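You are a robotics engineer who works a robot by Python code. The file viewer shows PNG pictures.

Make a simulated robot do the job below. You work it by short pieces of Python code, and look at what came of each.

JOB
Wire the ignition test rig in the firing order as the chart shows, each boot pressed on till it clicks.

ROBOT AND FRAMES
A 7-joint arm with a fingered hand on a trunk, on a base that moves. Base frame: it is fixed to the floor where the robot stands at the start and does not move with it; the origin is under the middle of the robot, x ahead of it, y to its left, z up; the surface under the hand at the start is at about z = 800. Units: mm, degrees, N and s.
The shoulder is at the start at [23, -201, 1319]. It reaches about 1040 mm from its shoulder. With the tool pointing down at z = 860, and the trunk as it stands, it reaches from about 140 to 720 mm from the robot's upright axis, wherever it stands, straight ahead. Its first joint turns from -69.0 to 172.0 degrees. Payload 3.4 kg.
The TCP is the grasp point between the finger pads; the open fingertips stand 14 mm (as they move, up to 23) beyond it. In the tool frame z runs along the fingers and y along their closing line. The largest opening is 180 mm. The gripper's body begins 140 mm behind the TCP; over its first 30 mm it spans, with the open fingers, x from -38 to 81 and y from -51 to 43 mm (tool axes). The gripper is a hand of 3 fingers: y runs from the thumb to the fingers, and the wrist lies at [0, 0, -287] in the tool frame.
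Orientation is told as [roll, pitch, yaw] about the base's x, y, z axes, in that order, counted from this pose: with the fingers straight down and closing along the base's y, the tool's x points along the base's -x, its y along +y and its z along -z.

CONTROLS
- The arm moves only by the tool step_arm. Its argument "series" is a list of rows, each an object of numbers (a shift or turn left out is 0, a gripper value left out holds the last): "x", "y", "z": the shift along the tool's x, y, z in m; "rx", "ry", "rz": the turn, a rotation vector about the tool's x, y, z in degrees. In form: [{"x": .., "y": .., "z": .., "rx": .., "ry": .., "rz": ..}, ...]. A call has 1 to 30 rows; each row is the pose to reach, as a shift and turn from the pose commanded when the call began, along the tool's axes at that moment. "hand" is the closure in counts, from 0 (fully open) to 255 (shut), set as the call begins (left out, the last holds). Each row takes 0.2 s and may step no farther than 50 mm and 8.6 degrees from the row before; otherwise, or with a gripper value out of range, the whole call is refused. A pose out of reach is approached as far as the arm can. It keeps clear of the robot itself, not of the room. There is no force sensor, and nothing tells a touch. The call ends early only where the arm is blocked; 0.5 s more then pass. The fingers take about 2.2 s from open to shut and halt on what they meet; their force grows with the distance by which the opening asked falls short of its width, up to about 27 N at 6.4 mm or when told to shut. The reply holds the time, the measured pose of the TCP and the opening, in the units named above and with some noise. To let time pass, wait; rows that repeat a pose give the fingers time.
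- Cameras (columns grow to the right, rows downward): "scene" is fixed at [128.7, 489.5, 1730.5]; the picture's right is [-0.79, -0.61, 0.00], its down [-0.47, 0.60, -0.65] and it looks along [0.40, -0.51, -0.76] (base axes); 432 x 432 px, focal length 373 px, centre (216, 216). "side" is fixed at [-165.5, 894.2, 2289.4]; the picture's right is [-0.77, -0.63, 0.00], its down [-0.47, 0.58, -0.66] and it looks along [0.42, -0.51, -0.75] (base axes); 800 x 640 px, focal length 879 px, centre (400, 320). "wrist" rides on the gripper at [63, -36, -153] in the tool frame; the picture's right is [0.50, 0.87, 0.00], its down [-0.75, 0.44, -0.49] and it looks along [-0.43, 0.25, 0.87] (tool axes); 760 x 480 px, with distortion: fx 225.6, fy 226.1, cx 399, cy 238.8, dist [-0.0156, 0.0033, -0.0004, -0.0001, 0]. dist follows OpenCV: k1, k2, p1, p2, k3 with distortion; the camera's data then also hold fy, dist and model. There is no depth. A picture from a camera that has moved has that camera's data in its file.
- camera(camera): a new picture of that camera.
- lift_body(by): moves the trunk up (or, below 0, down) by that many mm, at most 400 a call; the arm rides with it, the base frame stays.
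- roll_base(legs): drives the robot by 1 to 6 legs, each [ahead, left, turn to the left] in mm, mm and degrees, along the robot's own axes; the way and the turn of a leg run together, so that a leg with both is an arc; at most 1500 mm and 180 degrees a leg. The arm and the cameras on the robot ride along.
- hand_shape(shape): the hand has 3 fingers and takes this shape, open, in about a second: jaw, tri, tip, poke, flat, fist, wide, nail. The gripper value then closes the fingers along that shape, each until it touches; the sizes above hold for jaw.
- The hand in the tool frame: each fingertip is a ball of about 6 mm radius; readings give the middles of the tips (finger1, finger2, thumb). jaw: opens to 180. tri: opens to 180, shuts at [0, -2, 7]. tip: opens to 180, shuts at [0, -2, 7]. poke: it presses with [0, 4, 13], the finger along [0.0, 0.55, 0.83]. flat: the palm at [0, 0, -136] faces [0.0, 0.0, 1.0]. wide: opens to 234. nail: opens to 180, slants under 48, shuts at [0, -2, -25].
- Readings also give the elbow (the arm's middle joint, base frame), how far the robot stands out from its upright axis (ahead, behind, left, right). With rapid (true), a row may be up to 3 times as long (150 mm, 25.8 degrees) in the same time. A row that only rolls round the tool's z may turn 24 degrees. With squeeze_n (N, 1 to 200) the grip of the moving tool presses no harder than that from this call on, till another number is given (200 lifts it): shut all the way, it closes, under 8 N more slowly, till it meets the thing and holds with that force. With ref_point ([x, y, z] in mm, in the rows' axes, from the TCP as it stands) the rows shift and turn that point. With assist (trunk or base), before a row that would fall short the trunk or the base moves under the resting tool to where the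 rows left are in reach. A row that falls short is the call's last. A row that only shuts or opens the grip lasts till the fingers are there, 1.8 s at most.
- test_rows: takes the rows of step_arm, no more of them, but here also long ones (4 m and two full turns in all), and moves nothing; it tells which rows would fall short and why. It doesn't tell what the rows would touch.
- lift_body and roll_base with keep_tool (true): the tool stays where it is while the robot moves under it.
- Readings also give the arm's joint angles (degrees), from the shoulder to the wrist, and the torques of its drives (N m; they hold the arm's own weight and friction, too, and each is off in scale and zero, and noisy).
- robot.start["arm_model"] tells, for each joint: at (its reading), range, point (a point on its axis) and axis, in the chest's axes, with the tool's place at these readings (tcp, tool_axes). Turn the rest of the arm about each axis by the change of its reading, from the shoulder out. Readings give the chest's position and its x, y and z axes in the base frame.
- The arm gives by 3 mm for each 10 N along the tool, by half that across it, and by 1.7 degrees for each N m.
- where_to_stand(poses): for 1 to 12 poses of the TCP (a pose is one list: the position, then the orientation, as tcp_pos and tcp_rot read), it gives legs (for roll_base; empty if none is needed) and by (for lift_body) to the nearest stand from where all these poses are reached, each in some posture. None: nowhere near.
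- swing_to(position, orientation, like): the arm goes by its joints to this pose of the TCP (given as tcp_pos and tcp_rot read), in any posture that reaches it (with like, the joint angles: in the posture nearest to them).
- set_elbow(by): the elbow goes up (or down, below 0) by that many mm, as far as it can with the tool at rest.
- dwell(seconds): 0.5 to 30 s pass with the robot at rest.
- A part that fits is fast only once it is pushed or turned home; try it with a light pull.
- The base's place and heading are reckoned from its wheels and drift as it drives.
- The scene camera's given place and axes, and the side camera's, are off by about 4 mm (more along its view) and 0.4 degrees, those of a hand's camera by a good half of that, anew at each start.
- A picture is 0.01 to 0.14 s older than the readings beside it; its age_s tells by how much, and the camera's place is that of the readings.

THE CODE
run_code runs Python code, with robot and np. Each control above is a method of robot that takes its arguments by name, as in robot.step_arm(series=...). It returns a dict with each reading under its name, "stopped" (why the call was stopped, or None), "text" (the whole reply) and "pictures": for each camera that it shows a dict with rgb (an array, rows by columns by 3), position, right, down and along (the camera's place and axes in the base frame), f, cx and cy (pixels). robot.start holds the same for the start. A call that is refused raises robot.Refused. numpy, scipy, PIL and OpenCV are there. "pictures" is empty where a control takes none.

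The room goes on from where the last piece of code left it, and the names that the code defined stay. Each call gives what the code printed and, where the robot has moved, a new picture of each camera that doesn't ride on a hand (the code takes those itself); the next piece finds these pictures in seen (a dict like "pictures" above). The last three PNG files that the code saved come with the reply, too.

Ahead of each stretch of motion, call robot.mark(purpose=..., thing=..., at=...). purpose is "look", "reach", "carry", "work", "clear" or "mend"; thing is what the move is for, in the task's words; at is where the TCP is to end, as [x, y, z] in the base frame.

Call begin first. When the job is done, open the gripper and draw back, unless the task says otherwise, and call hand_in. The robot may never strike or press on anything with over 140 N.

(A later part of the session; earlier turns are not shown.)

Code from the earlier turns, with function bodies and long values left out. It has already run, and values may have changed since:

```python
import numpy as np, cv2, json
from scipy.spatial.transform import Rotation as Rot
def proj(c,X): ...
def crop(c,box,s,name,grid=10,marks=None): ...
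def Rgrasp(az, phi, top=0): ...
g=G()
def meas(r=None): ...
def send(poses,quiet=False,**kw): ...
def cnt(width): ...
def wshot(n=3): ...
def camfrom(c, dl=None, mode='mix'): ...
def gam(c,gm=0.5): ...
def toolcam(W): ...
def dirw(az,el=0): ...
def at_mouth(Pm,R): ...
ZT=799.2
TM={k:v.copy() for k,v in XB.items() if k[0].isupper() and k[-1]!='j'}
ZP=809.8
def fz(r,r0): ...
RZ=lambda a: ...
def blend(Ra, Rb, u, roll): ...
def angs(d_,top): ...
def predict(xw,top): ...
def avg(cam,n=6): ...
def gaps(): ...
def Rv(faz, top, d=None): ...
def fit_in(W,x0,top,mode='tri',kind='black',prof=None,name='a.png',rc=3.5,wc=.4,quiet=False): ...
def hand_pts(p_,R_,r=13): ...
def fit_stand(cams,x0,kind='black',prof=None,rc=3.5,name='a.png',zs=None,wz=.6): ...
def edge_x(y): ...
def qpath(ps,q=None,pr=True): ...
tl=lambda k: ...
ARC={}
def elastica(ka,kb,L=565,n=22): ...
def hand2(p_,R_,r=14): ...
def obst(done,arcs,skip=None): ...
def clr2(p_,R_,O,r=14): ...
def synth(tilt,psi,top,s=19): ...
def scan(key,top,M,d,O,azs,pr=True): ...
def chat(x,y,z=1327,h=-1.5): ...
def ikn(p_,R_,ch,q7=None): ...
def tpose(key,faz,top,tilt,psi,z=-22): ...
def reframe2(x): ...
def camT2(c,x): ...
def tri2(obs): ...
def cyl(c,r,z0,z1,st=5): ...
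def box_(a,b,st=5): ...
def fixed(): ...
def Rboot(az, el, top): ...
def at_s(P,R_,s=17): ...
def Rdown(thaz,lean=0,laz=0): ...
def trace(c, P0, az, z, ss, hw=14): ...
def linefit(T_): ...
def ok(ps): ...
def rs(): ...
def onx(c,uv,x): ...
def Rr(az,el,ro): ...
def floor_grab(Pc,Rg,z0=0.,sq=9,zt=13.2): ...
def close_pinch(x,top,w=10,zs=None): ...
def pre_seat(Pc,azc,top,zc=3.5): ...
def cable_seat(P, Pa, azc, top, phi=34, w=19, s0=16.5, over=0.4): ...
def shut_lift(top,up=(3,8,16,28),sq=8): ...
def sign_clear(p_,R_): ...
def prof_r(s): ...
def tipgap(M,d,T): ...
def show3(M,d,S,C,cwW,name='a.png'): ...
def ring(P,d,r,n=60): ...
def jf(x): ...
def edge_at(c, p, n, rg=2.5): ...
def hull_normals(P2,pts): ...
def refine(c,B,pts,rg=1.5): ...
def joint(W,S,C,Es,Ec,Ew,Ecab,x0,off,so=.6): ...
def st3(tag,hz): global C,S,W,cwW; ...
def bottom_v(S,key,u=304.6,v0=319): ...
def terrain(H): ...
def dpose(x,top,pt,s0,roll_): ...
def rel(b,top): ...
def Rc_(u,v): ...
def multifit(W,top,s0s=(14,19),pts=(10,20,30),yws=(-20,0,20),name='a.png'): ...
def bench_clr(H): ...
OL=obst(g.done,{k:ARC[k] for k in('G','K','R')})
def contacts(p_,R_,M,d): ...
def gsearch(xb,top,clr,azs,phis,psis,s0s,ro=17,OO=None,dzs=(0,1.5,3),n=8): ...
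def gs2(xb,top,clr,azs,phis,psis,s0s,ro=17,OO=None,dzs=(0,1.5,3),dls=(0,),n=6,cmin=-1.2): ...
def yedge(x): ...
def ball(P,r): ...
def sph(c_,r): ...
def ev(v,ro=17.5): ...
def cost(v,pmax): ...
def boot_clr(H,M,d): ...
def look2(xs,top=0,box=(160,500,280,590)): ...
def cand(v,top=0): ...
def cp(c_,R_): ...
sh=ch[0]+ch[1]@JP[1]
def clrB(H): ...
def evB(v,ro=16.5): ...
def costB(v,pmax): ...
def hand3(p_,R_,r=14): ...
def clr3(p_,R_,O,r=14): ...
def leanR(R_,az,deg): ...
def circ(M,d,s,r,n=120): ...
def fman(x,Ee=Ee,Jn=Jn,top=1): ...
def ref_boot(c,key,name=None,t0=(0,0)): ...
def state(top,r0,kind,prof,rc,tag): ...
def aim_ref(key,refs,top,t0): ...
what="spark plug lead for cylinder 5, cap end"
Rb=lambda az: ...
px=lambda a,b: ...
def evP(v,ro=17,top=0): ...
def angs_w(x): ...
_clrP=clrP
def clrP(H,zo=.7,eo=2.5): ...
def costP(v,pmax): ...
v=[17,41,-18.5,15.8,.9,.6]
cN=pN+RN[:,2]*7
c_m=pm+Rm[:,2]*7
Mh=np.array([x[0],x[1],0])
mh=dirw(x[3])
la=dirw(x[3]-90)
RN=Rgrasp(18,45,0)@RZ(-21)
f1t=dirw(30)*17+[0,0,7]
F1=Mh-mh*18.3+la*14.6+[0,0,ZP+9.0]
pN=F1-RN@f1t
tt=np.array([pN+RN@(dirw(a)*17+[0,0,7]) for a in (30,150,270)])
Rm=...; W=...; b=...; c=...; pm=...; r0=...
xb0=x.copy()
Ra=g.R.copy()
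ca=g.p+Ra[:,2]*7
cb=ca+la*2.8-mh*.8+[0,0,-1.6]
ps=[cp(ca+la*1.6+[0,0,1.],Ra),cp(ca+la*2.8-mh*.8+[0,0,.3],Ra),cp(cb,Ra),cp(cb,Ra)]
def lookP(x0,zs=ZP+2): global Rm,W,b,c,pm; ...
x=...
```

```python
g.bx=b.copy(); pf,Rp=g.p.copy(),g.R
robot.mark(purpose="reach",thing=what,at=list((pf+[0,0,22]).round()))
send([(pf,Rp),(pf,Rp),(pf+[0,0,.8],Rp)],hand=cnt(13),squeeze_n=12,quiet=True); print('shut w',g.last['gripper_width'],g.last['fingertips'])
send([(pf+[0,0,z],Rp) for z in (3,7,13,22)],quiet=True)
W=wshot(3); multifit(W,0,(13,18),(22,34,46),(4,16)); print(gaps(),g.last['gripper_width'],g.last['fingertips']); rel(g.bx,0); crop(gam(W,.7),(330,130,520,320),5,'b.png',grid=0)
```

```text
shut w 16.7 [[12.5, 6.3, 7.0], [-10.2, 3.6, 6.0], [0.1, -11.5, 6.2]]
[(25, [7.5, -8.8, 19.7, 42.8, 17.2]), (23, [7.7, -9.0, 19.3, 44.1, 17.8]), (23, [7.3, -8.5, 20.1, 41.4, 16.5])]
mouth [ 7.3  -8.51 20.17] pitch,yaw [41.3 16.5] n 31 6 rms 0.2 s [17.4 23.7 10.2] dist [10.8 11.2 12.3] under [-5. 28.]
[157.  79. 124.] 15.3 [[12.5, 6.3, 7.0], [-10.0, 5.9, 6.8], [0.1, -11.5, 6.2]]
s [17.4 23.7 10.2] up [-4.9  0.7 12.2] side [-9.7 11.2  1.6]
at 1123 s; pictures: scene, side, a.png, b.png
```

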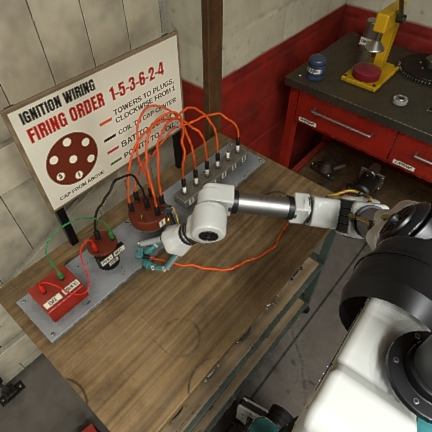

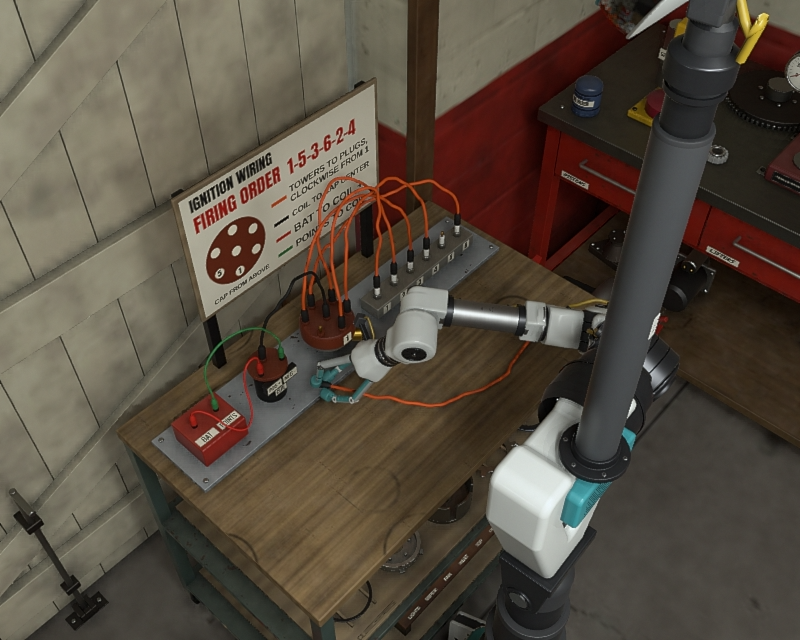

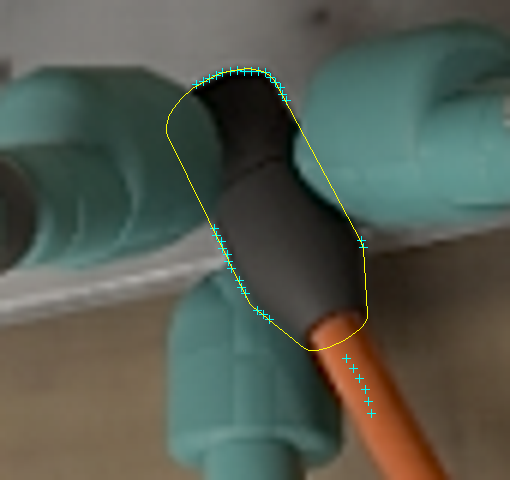

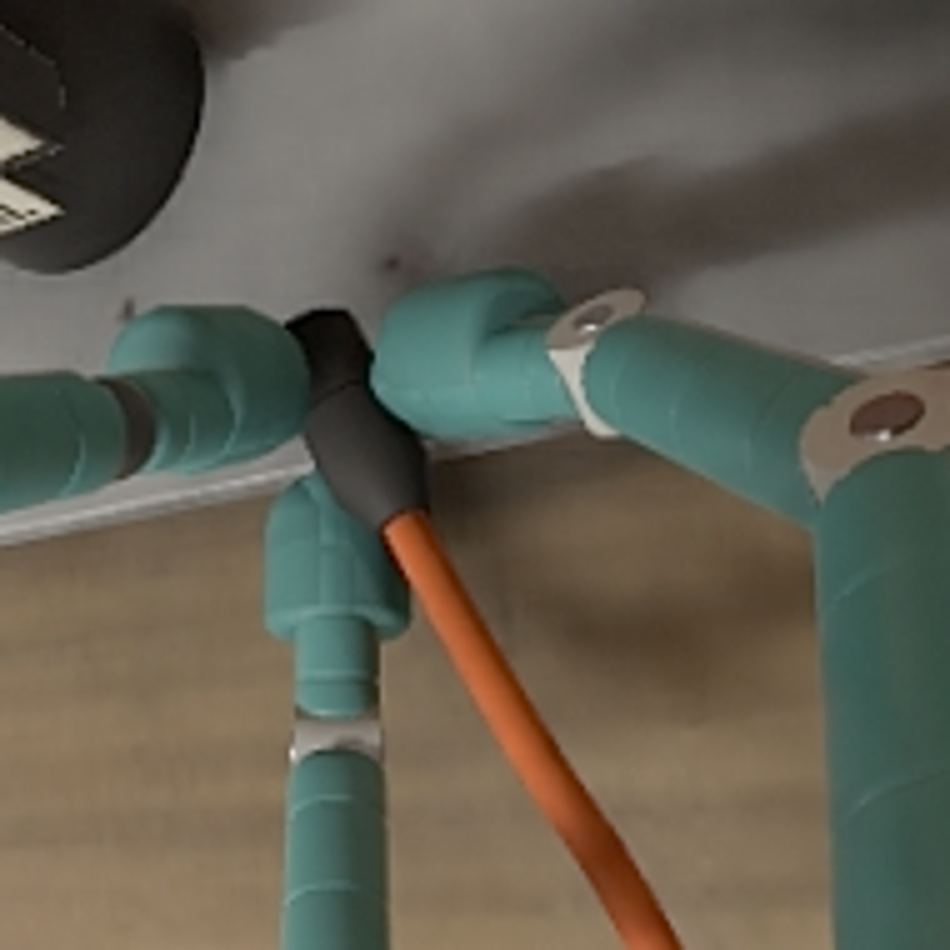

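```python
W=wshot(4); fit_in(W,g.bx,0,'tri',name='a.png'); print(gaps(),g.last['gripper_width'],g.last['fingertips']); 
ct=toolcam(W); xt=fit_stand([ct],np.r_[g.M,np.degrees(np.arctan2(g.d[1],g.d[0])),np.degrees(np.arcsin(g.d[2]))],wz=0,name='b.png'); M_,d_=xt[:3],dirw(xt[3],xt[4]); tp=np.array(g.last['fingertips']); print(np.linalg.norm(np.cross(tp-M_,d_),axis=1).round(1),angs(d_,0))
S=avg('side',8); crop(gam(S,.7),(300,345,380,415),13,'c.png',grid=0)
ARC['E']=np.array([[686,-21,940],[697,-22,990],[712,-35,1060],[722,-70,1130],[725,-130,1160],[720,-185,1100],[716,-182,1000],[715,-180,912]])
OT=obst(g.done,ARC,skip='T5'); OT.update({k:v for k,v in OL.items() if k not in OT})
for faz in range(108,200,12):
    R_=Rv(faz,0); p_=TM['T5']-[0,0,11.3]-R_@g.M
    print(faz,clr3(p_,R_,OT,14)[:3],(-R_[:,2]).round(2),round(np.linalg.norm(p_-287*R_[:,2]-sh)))
```

```text
mouth [ 7.34 -8.55 20.11] pitch,yaw [41.6 16.6] n 30 6 rms 0.2 s [17.4 23.7 10.2] dist [10.8 11.2 12.3] under [-5. 28.]
[157.  79. 124.] 15.3 [[12.5, 6.3, 7.0], [-10.0, 5.9, 6.8], [0.1, -11.5, 6.2]]
mouth [ 6.9 -8.  20.9] az,el [-67.4  49.9] tail [-1.8 13.  -6.1] [23]
[10.7 11.8 12.5] (np.float64(37.902751514221166), np.float64(14.327847292485727))
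108 [(-13.0, 'aK', 'p', 1053), (-0.9, 'T3', '1', 937), (0.5, 'aG', 'p', 1010)] [0.17 0.68 0.72] 726
120 [(-12.1, 'aK', '1', 1028), (-3.2, 'aG', 'p', 1010), (4.3, 'T5', '1', 916)] [0.03 0.7  0.72] 687
132 [(3.6, 'aK', '1', 1031), (4.3, 'T5', '1', 916), (10.6, 'T3', '1', 937)] [-0.12  0.69  0.72] 645
144 [(4.3, 'T5', '1', 916), (10.0, 'aE', '2', 955), (11.0, 'T1', '2', 937)] [-0.26  0.65  0.72] 604
156 [(4.3, 'T5', '1', 916), (7.0, 'aE', '2', 963), (10.1, 'T1', '2', 937)] [-0.39  0.58  0.72] 564
168 [(3.5, 'aE', '2', 967), (4.3, 'T5', '1', 916), (10.2, 'T1', '2', 937)] [-0.5   0.49  0.72] 528
180 [(1.0, 'aE', '2', 975), (4.3, 'T5', '1', 916), (11.7, 'T1', '2', 937)] [-0.59  0.37  0.72] 498
192 [(-2.1, 'aE', '2', 982), (4.3, 'T5', '1', 916), (13.0, 'CC', '2', 937)] [-0.66  0.24  0.72] 478
at 1123 s; pictures: a.png, b.png, c.png
```

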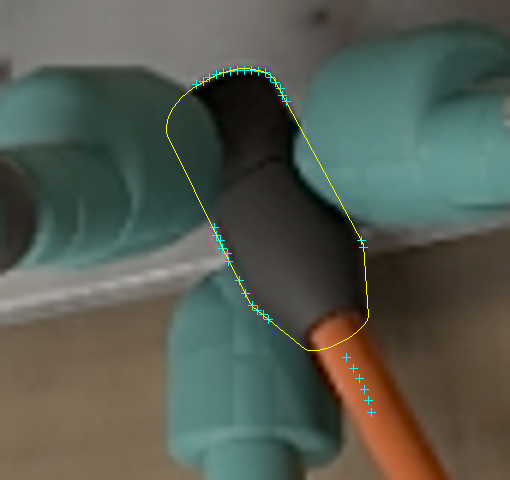

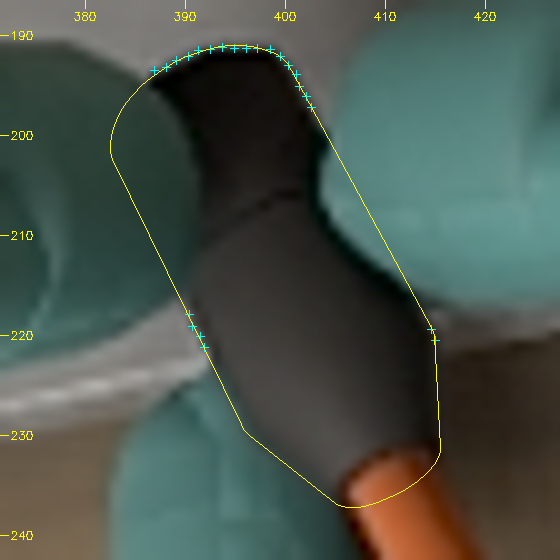

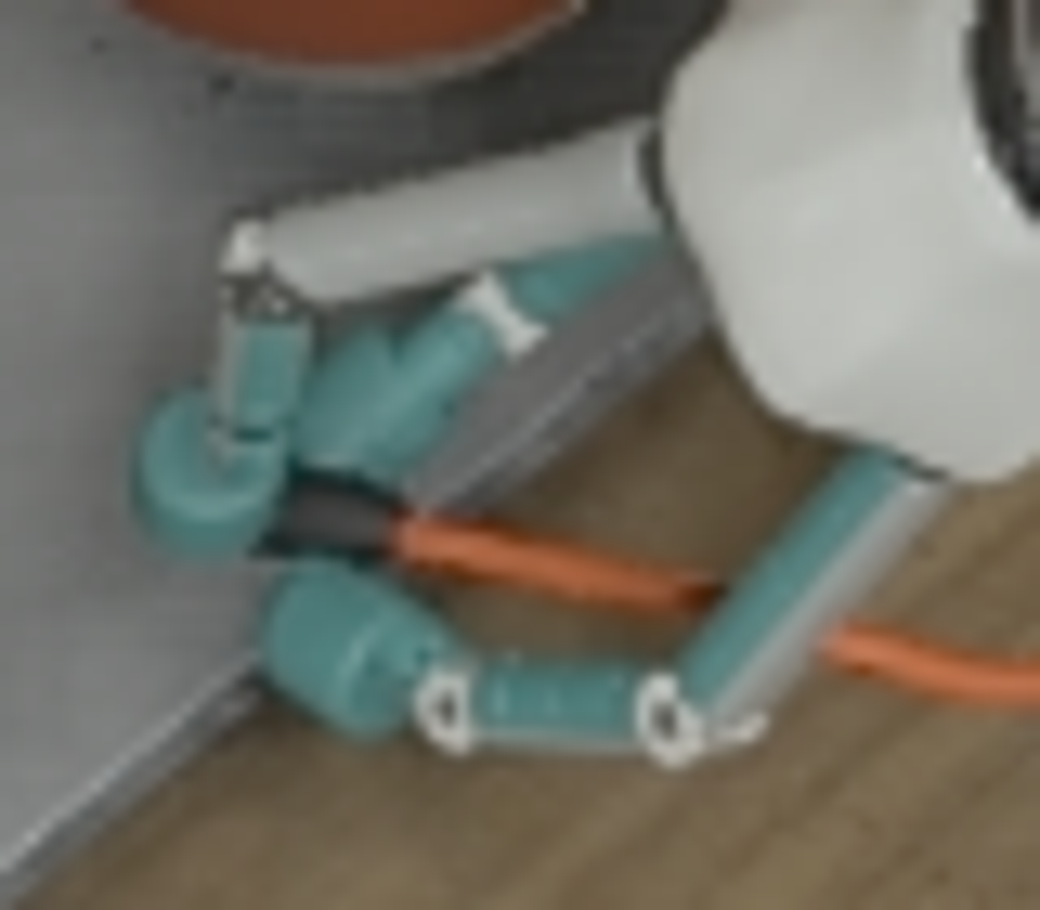

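```python
def hand4(p_,R_,r):  # blunter tips, as the contacts showed
    H=hand_pts(p_,R_,r); ex_=[np.r_[p_+R_@(dirw(a)*(r+3)+[0,0,5]),8.8,i] for i,a in enumerate((30,150,270))]; return np.vstack([H,ex_])
def clrP(H,zo=1.8,eo=2.3): return _clrP(H,zo,eo)
pm,Rm=meas(); dw=Rm@g.d; print('boot now',np.degrees(np.arctan2(dw[1],dw[0])).round(1),np.degrees(np.arcsin(dw[2])).round(1),(pm+Rm@g.M).round(1))
yM=90.; xb=np.array([edge_x(yM)+2.3+7,yM,ZP+1.8+8+.9,17,7.]); M,d=xb[:3],dirw(xb[3],xb[4])
def evP(v,ro=17.5,top=0):
    p_,R_=cand(v,top); H=np.vstack([hand4(p_,R_,ro),hand4(p_,R_,14)]); H=H[H[:,2]<ZT+45]; c=clrP(H); ct=contacts(p_,R_,M,d)
    if ct is None: return None
    return c.min(),ct,np.degrees(np.arccos(R_[:,2]@d)),H[c.argmin()]
for v in ([14,40,-4,17.5,0,0],[14,40,-4,17.5,-1,0],[17,39,-3,18,0,0],[12,41,-5,17.5,0,0],[15,38,-4,18,0,0]):
    e=evP(v); print(v,round(e[0],1),int(e[3][4]),e[1][0],e[1][1].round(),e[1][2].round(),round(e[2]))
pN,RN=cand([15,39.5,-4,17.8,0,0],0)
# set-down: nearest orientation to the final one that lays the held boot along its resting direction
v_=RN@g.d; ax=np.cross(v_,d); Rs=Rot.from_rotvec(ax/np.linalg.norm(ax)*np.arcsin(np.linalg.norm(ax))).as_matrix()@RN; pS=M-Rs@g.M
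print(np.degrees(Rot.from_matrix(Rs@g.R.T).magnitude()).round(),np.degrees(Rot.from_matrix(RN@Rs.T).magnitude()).round(),np.degrees(np.arctan2(Rs[1,2],Rs[0,2])).round(),np.degrees(np.arcsin(-Rs[2,2])).round(),clrP(hand4(pS,Rs,12.5)).min().round(1))
print(qpath([(pS,Rs),(pN,RN)]).round())
```

```text
boot now 16.6 -3.5 [673.3  88.5 837.1]
[14, 40, -4, 17.5, 0, 0] 0.7 0 [13.75 13.75 18.75] [23. 23.  4.] [137. 112. 111.] 47
[14, 40, -4, 17.5, -1, 0] 0.1 1 [13.25 13.25 20.25] [22. 22.  3.] [129. 115. 116.] 47
[17, 39, -3, 18, 0, 0] 0.2 0 [13.5  13.75 18.25] [22. 23.  5.] [136. 110. 114.] 46
[12, 41, -5, 17.5, 0, 0] 1.0 1 [13.75 13.5  19.25] [23. 22.  3.] [138. 112. 110.] 48
[15, 38, -4, 18, 0, 0] 0.6 0 [13.5  13.75 18.  ] [23. 23.  5.] [136. 111. 113.] 45
14.0 16.0 29.0 36.0 -1.1
[[  16   49  -37   98 -128   28  -11    0]
 [   9   38  -24  107 -153   47   11    0]] [   9   38  -24  107 -153   47   11    0]
[[  16.   49.  -37.   98. -128.   28.  -11.    0.]
 [   9.   38.  -24.  107. -153.   47.   11.    0.]]
at 1123 s; pictures: none, as the robot has not moved
```

```python
e_=pm-g.p; print('err',e_.round(1)); e_=e_*.6
pN,RN=cand([15,38.5,-4,18,0,0],0); Ra=g.R.copy(); mo=g.p+Ra@g.M; Ms=M+[0,0,.6]-e_
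ps=[at_mouth(mo+(Ms-mo)*np.array([min(1,u*1.4),min(1,u*1.4),u]),blend(Ra,Rs,min(1,u*1.4),0)) for u in (.25,.55,.8,1,1)]
if ok(ps):
    robot.mark(purpose="mend",thing=what,at=list(pN.round()))
    send(ps,quiet=True); r0=g.last
    W=wshot(3); pm,Rm=meas(); fit_in(W,g.bx,0,'tri',name='c.png'); Mw=pm+Rm@g.M; dw=Rm@g.d
    print('err',(pm-g.p).round(1),'mouth-plan',(Mw-M).round(1),'az,el',np.degrees(np.arctan2(dw[1],dw[0])).round(1),np.degrees(np.arcsin(dw[2])).round(1),gaps(),g.last['fingertips'],g.last['joint angles'])
    c=camfrom(W,mode='meas'); ys=np.arange(20,170,12.); crop(gam(W,.7),(330,130,520,320),5,'b.png',grid=20,marks=proj(c,np.c_[edge_x(ys)+2.3,ys,ys*0+ZP+1.8]))
```

```text
err [ 1.6 -0.2  0.4]
mouth [ 6.21 -7.66 21.87] pitch,yaw [34.9 13.4] n 27 6 rms 0.21 s [18.2 22.8 11.8] dist [11.2 11.5 12.6] under [-3. 33.]
err [ 2.5 -2.3  1.2] mouth-plan [ 1.3 -0.7 -1.4] az,el 20.3 -2.5 [150.  89. 121.] [[12.5, 6.3, 7.0], [-9.9, 6.0, 7.5], [0.1, -11.5, 6.2]] [16.9, 47.4, -35.1, 98.6, -126.8, 34.2, -12.9]
at 1125 s; pictures: scene, side, c.png, b.png
```

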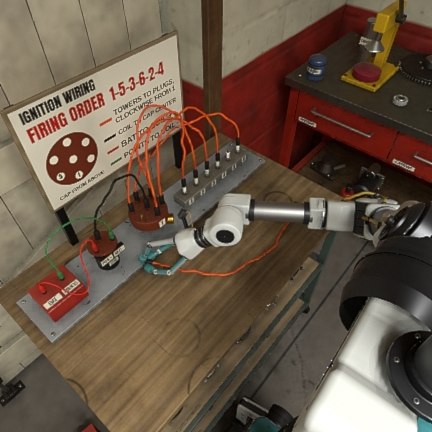

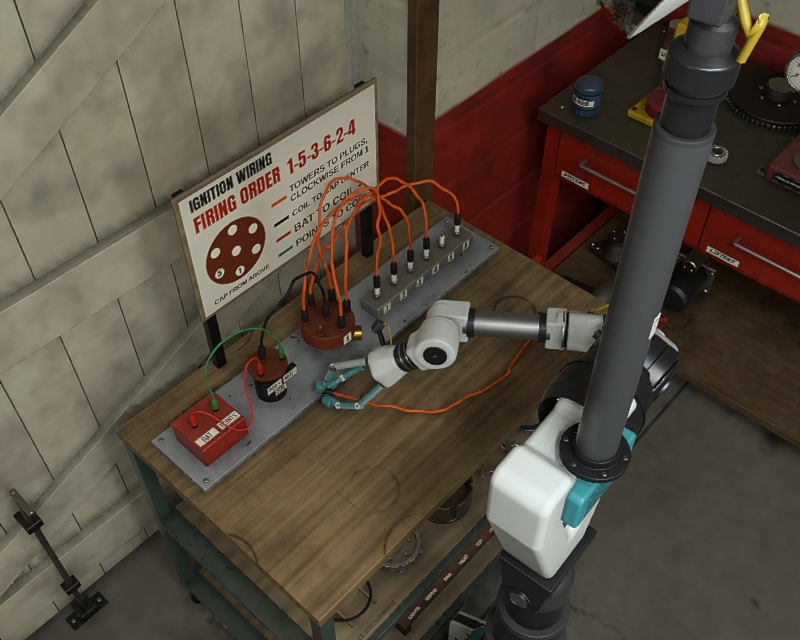

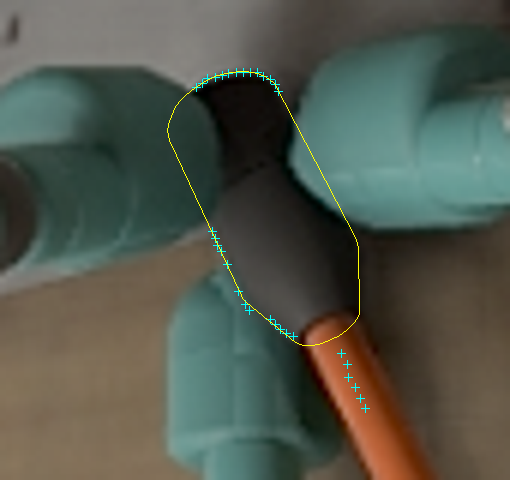

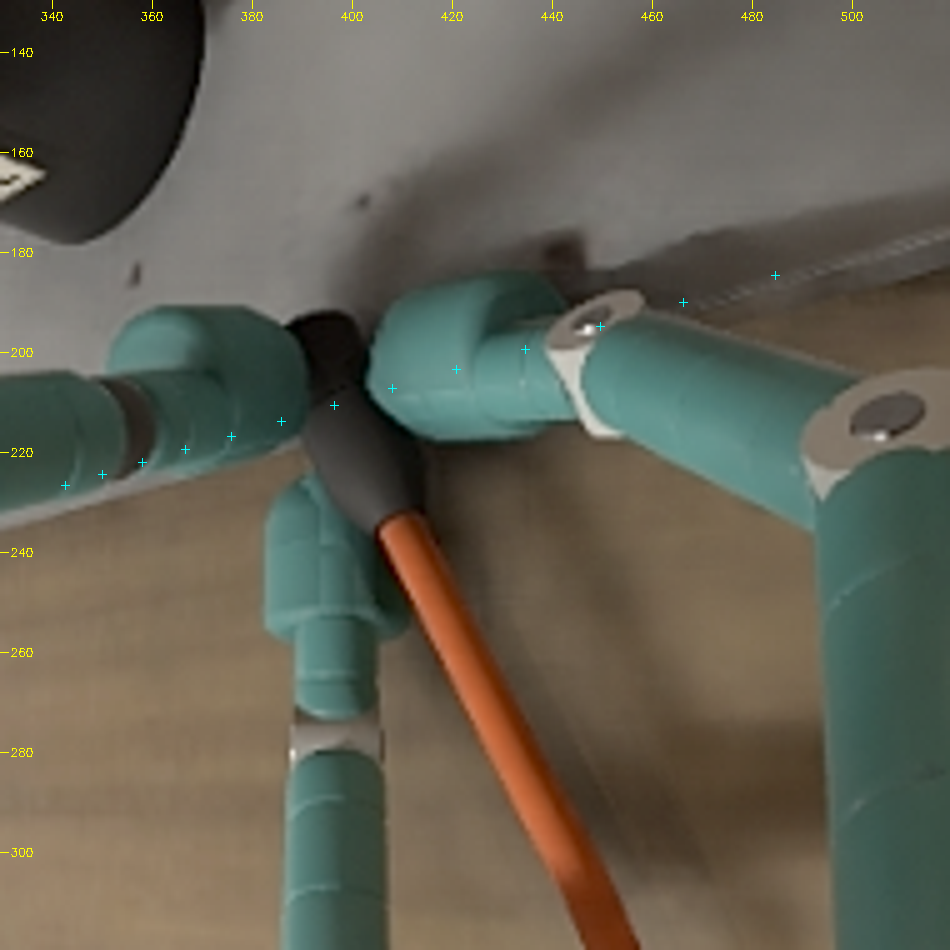

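```python
xb=np.array([Mw[0],Mw[1],ZP+1.8+8+1,19,7.]); M,d=xb[:3],dirw(xb[3],xb[4]); v=[14,38.5,-5,18.6,0,0]; e=evP(v,18.5); print(round(e[0],1),int(e[3][4]),e[1][0],e[1][1].round(),e[1][2].round())
pN,RN=cand(v,0); cN=pN+RN[:,2]*7; e_=(pm-g.p)*[.8,.6,.5]; Ra=g.R.copy(); ca=g.p+Ra[:,2]*7; cb=cN-e_; print((cb-ca).round(1))
ps=[cp(ca+(cb-ca)*np.array([a,a,u]),blend(Ra,RN,a,0)) for a,u in ((.1,-.15),(.5,-.1),(.9,.3),(1,.8),(1,1),(1,1))]
if ok(ps):
    robot.mark(purpose="reach",thing=what,at=list(pN.round()))
    send(ps,hand=cnt(26),squeeze_n=8,quiet=True); x=lookP(xb); print(g.last['joint angles'])
```

```text
-0.5 0 [13.75 13.5  18.25] [24. 23.  6.] [136. 113. 111.]
[ 0.  -3.1 -3.2]
err [ 1.6 -1.3  3.7] w 25.5 [[15.7, 8.1, 5.4], [-13.5, 7.6, 7.3], [0.5, -14.9, 6.0]] [-0.7 -1.3  2.6]
mouth [667.4  89.  820.3] az,el [16.3 11.3] tail [634.2  79.2 813.4] [26]
[ -0.3 -10.9  20.8  52.4   2.2] 9.3
s [23.8 23.3  5.8] right [ 16.8 -12.3   0.3] up [ 1.5 -1.2 14.2] ang [  5. 186.  89.] dist [16.9 12.4 14.2]
[ 7.3  4.7 23.3] [ -6.  -16.5   1.6]
[11.2, 38.1, -25.7, 107.4, -153.2, 50.3, 11.7]
at 1126 s; pictures: scene, side, b.png, a.png
```

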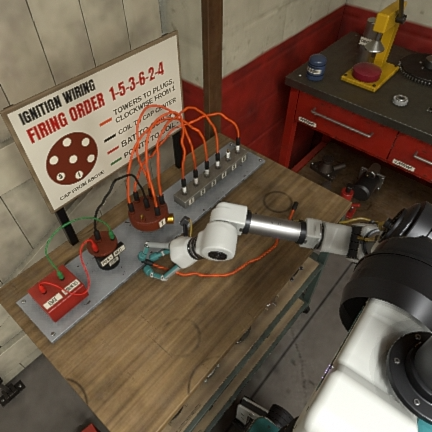

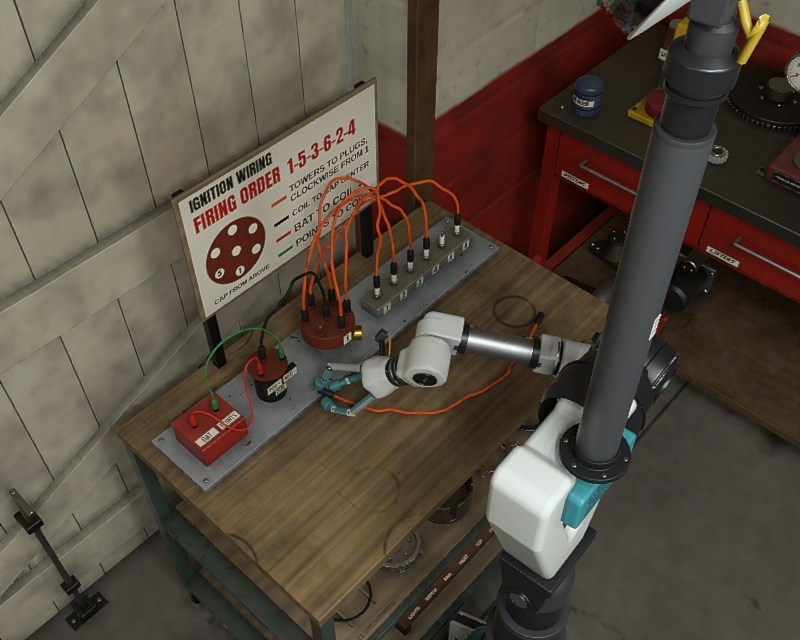

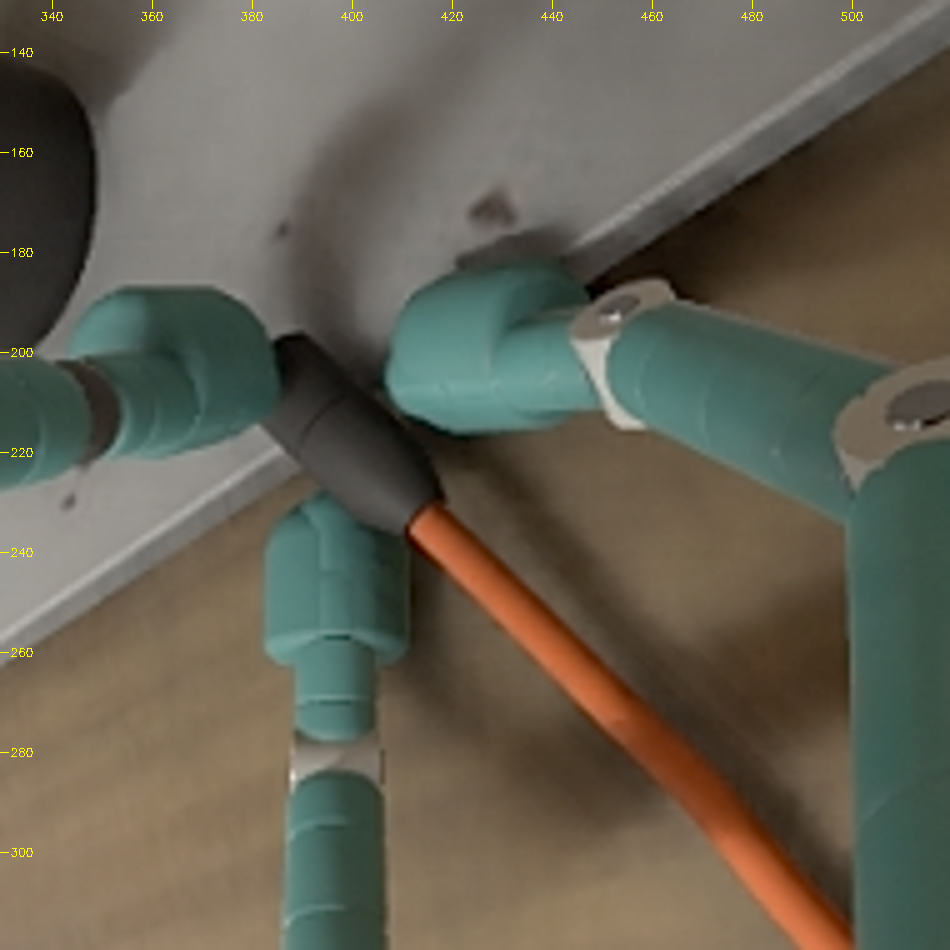

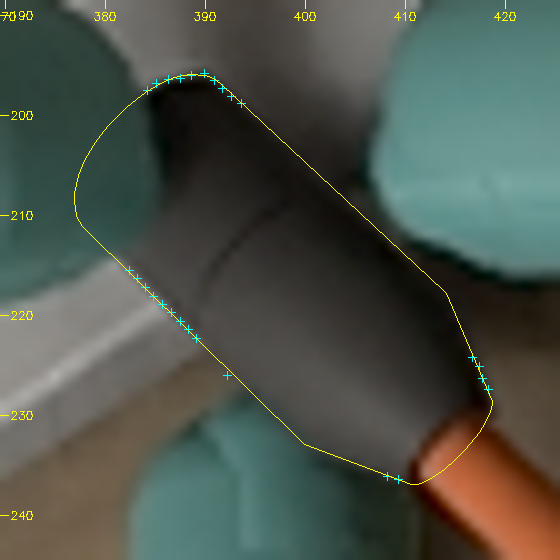

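```python
xb0=x.copy(); mh=dirw(x[3]); la=dirw(x[3]-90); Mh=np.array([x[0],x[1],0]); RN=Rgrasp(12.5,38.5,0)@RZ(-3)
lo_=np.array([0,10.5,7.]); pN=Mh-mh*27.2+[0,0,ZP+.3]-RN@lo_
tt=np.array([pN+RN@(dirw(a)*21+[0,0,7]) for a in (30,150,270)]); print('s',(-(tt-Mh)@mh).round(1),'right',((tt-Mh)@la).round(1),'z',(tt[:,2]-ZP).round(1),(tt[:,0]-edge_x(tt[:,1])).round(1),(pN-pm).round(1))
e_=np.array([1.5,-1.2,.5]); Ra=g.R.copy()
ps=[(g.p+[-.5,.5,4],blend(Ra,RN,.4,0)),(pN-e_+[-.5,0,5],RN),(pN-e_+[-.5,0,2],RN),(pN-e_,RN),(pN-e_,RN)]
if ok(ps):
    robot.mark(purpose="mend",thing=what,at=list(pN.round()))
    send(ps,hand=cnt(30.5),quiet=True); x0=xb0.copy(); x0[4]=8; x=lookP(x0); print(g.last['joint angles'])
```

```text
s [27.8 26.6  7.6] right [ 18.2 -18.2  -0.3] z [ 1.  -0.4 24.9] [ -9.4 -22.4   2.2] [-3.5  0.1 -3.1]
err [ 0.9 -0.9  0.5] w 31.4 [[18.7, 10.6, 7.2], [-19.0, 11.0, 6.6], [-0.2, -21.7, 7.4]] [-1.  -2.5  1.9]
mouth [666.4  88.6 819.6] az,el [15.2 12.6] tail [633.2  79.5 811.9] [34]
[  0.5 -14.6  21.3  53.9   0.4] 8.4
s [28.5 29.4  2.4] right [ 18.5 -19.2  -1.1] up [-3.  -3.7 15.4] ang [351. 191.  94.] dist [18.7 19.5 15.4]
[ 0.7 -0.2 24.3] [-10.1 -24.9   2.7]
[9.9, 36.9, -24.4, 108.3, -155.1, 51.6, 14.5]
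at 1127 s; pictures: scene, side, b.png, a.png
```

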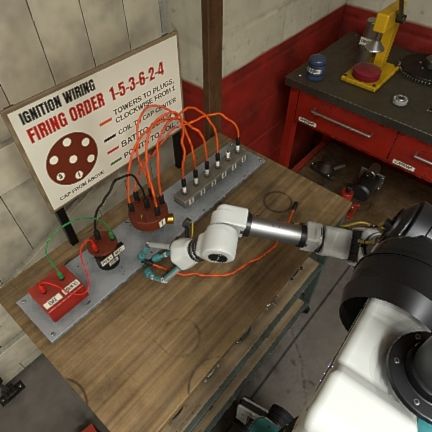

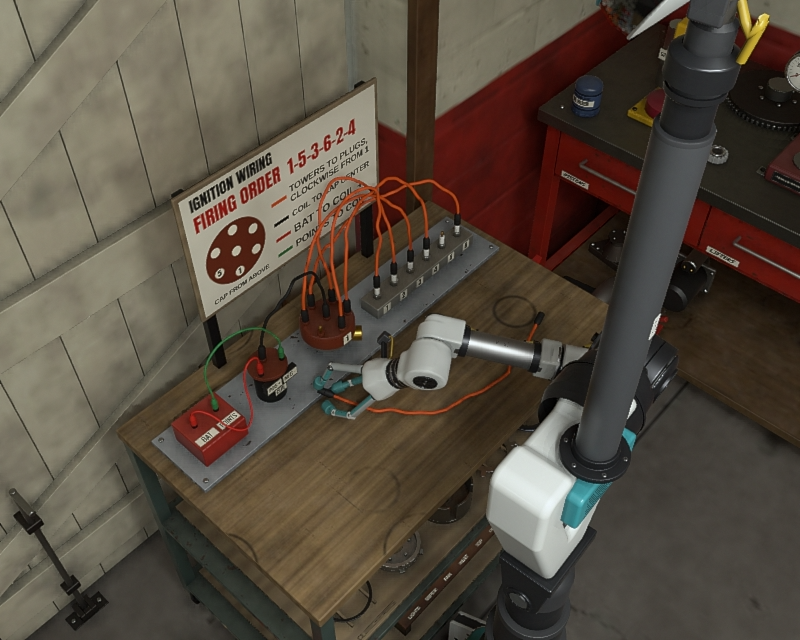

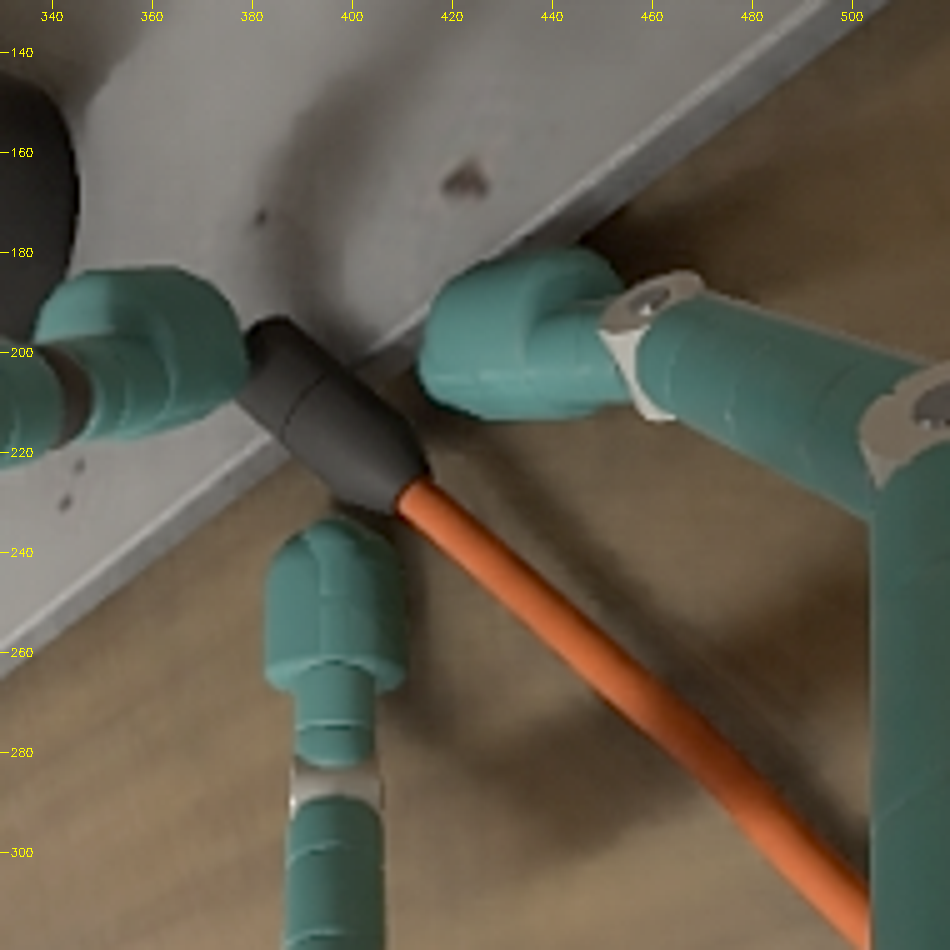

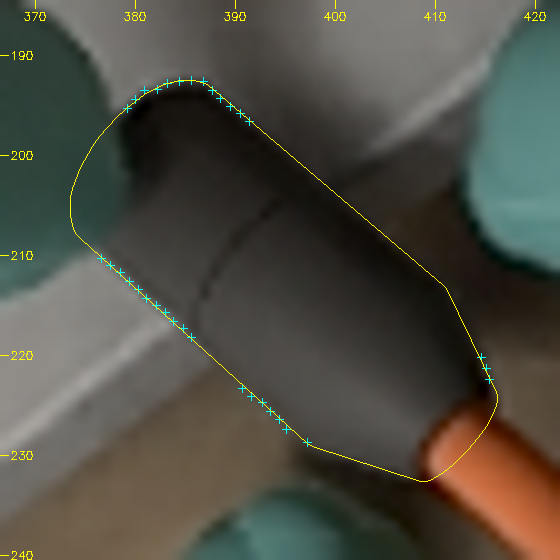

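```python
xb0=x.copy(); Ra=g.R.copy(); p0_=g.p.copy(); dv=dirw(14)*2.7
ps=[(p0_+dv*.8,Ra),(p0_+dv,Ra)]
robot.mark(purpose="reach",thing=what,at=list((p0_+dv-[0,0,2]).round()))
send(ps,quiet=True)
send([(p0_+dv-[0,0,z],Ra) for z in (.8,1.6,2.4,2.4)],hand=cnt(24),quiet=True); x0=xb0.copy(); x0[4]=6; x=lookP(x0)
```

```text
err [ 0.6 -0.2  2.8] w 23.4 [[15.6, 9.8, 6.5], [-16.1, 8.6, 8.3], [0.4, -18.6, 7.8]] [-1.  -2.   2.2]
mouth [667.1  90.  819. ] az,el [15.5  4.1] tail [633.2  80.6 816.5] [32]
[ -0.1 -13.1  20.5  45.3  -0.1] 8.9
s [26.2 24.   5. ] right [ 15.8 -15.9   0.1] up [-5.7 -7.1 12.9] ang [340. 204.  89.] dist [16.8 17.4 12.9]
[ 1.6  0.4 21.7] [ -9.1 -18.9   3.4]
at 1130 s; pictures: scene, side, b.png, a.png
```

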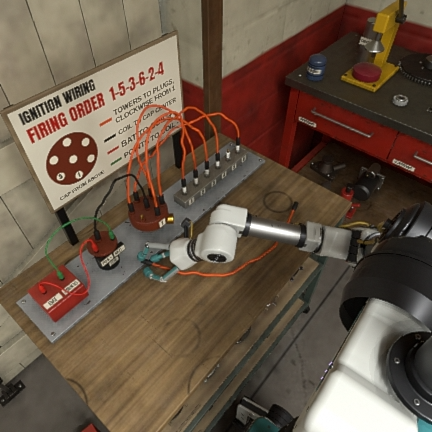

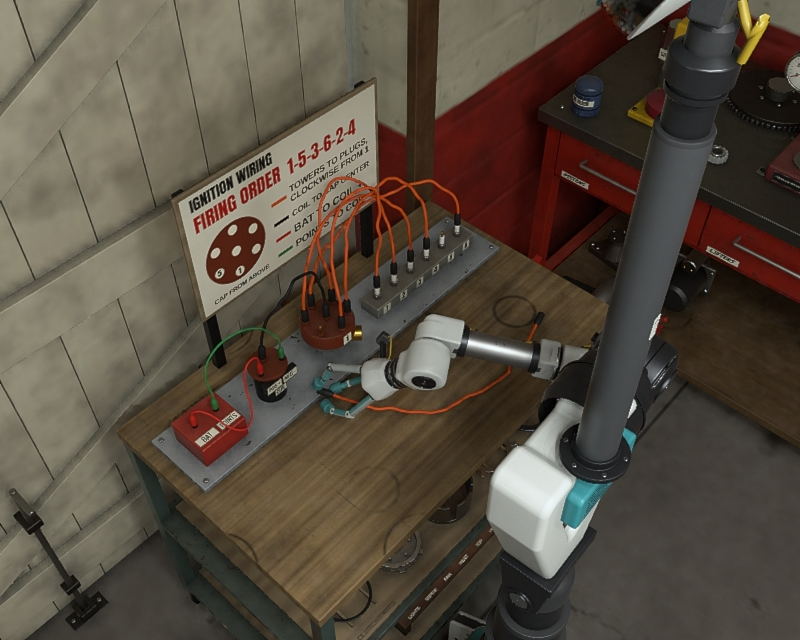

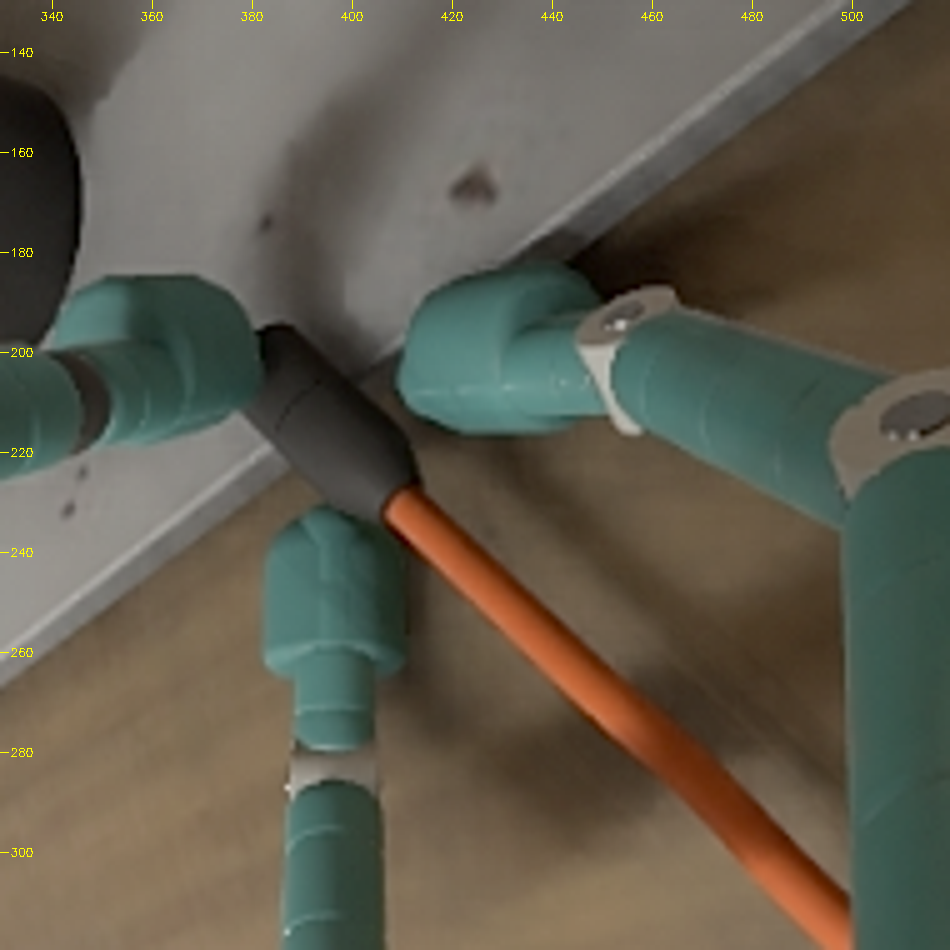

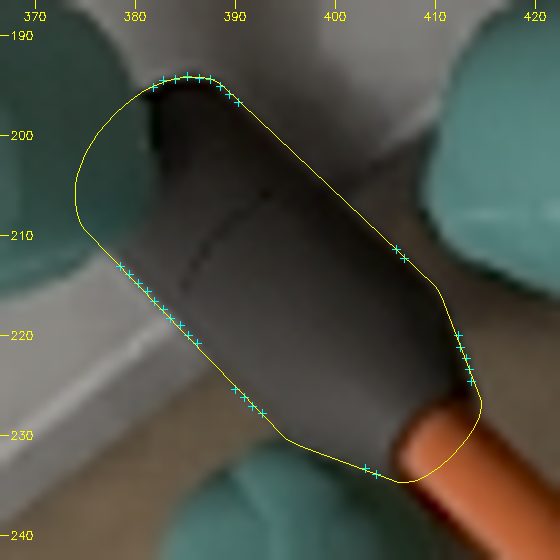

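```python
g.bx=b.copy(); pf,Rp=g.p-[0,0,.9],g.R
robot.mark(purpose="reach",thing=what,at=list((pf+[0,0,22]).round()))
send([(pf,Rp)]*5,hand=cnt(12),squeeze_n=2.2,quiet=True); print('w',g.last['gripper_width'],g.last['fingertips'],(meas()[0]-g.p).round(1))
W=wshot(2); fit_in(W,g.bx+[0,1.5,0,0,0],0,'tri',name='c.png'); gp=gaps(); print(gp)
if gp.max()<150:
    send([(pf+[0,0,z],Rp) for z in (1.5,4,8,14,24)],hand=cnt(8),squeeze_n=8,quiet=True)
    W=wshot(3); multifit(W,0,(15,20),(18,30,42),(-5,5)); print(gaps(),g.last['gripper_width'],g.last['fingertips']); rel(g.bx,0)
crop(gam(W,.7),(330,130,520,320),5,'b.png',grid=0)
```

```text
w 23.4 [[12.2, 6.9, 6.5], [-12.4, 7.0, 5.6], [0.5, -18.1, 7.2]] [0.8 0.3 2.8]
mouth [ -0.23 -13.06  20.05] pitch,yaw [43.5 -0.2] n 35 6 rms 0.23 s [23.6 24.3  5.8] dist [13.4 13.1 12.5] under [23. 20.]
[137. 114. 109.]
[(27, [-0.4, -10.5, 21.2, 32.9, -0.5]), (27, [-0.4, -10.5, 21.1, 32.9, -0.4]), (27, [-0.4, -10.5, 21.2, 32.9, -0.5])]
mouth [ -0.43 -10.55  21.28] pitch,yaw [32.7 -0.6] n 38 6 rms 0.18 s [21.7 21.3 10.9] dist [12.1 11.4 11.1] under [32. 25.]
[122. 118. 120.] 20.9 [[10.1, 6.4, 6.5], [-10.4, 5.3, 6.0], [0.0, -14.0, 6.1]]
s [21.7 21.3 10.9] up [-6.2 -5.2 11.1] side [-10.3  10.2  -0.2]
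at 1133 s; pictures: scene, side, c.png, a.png, b.png
```

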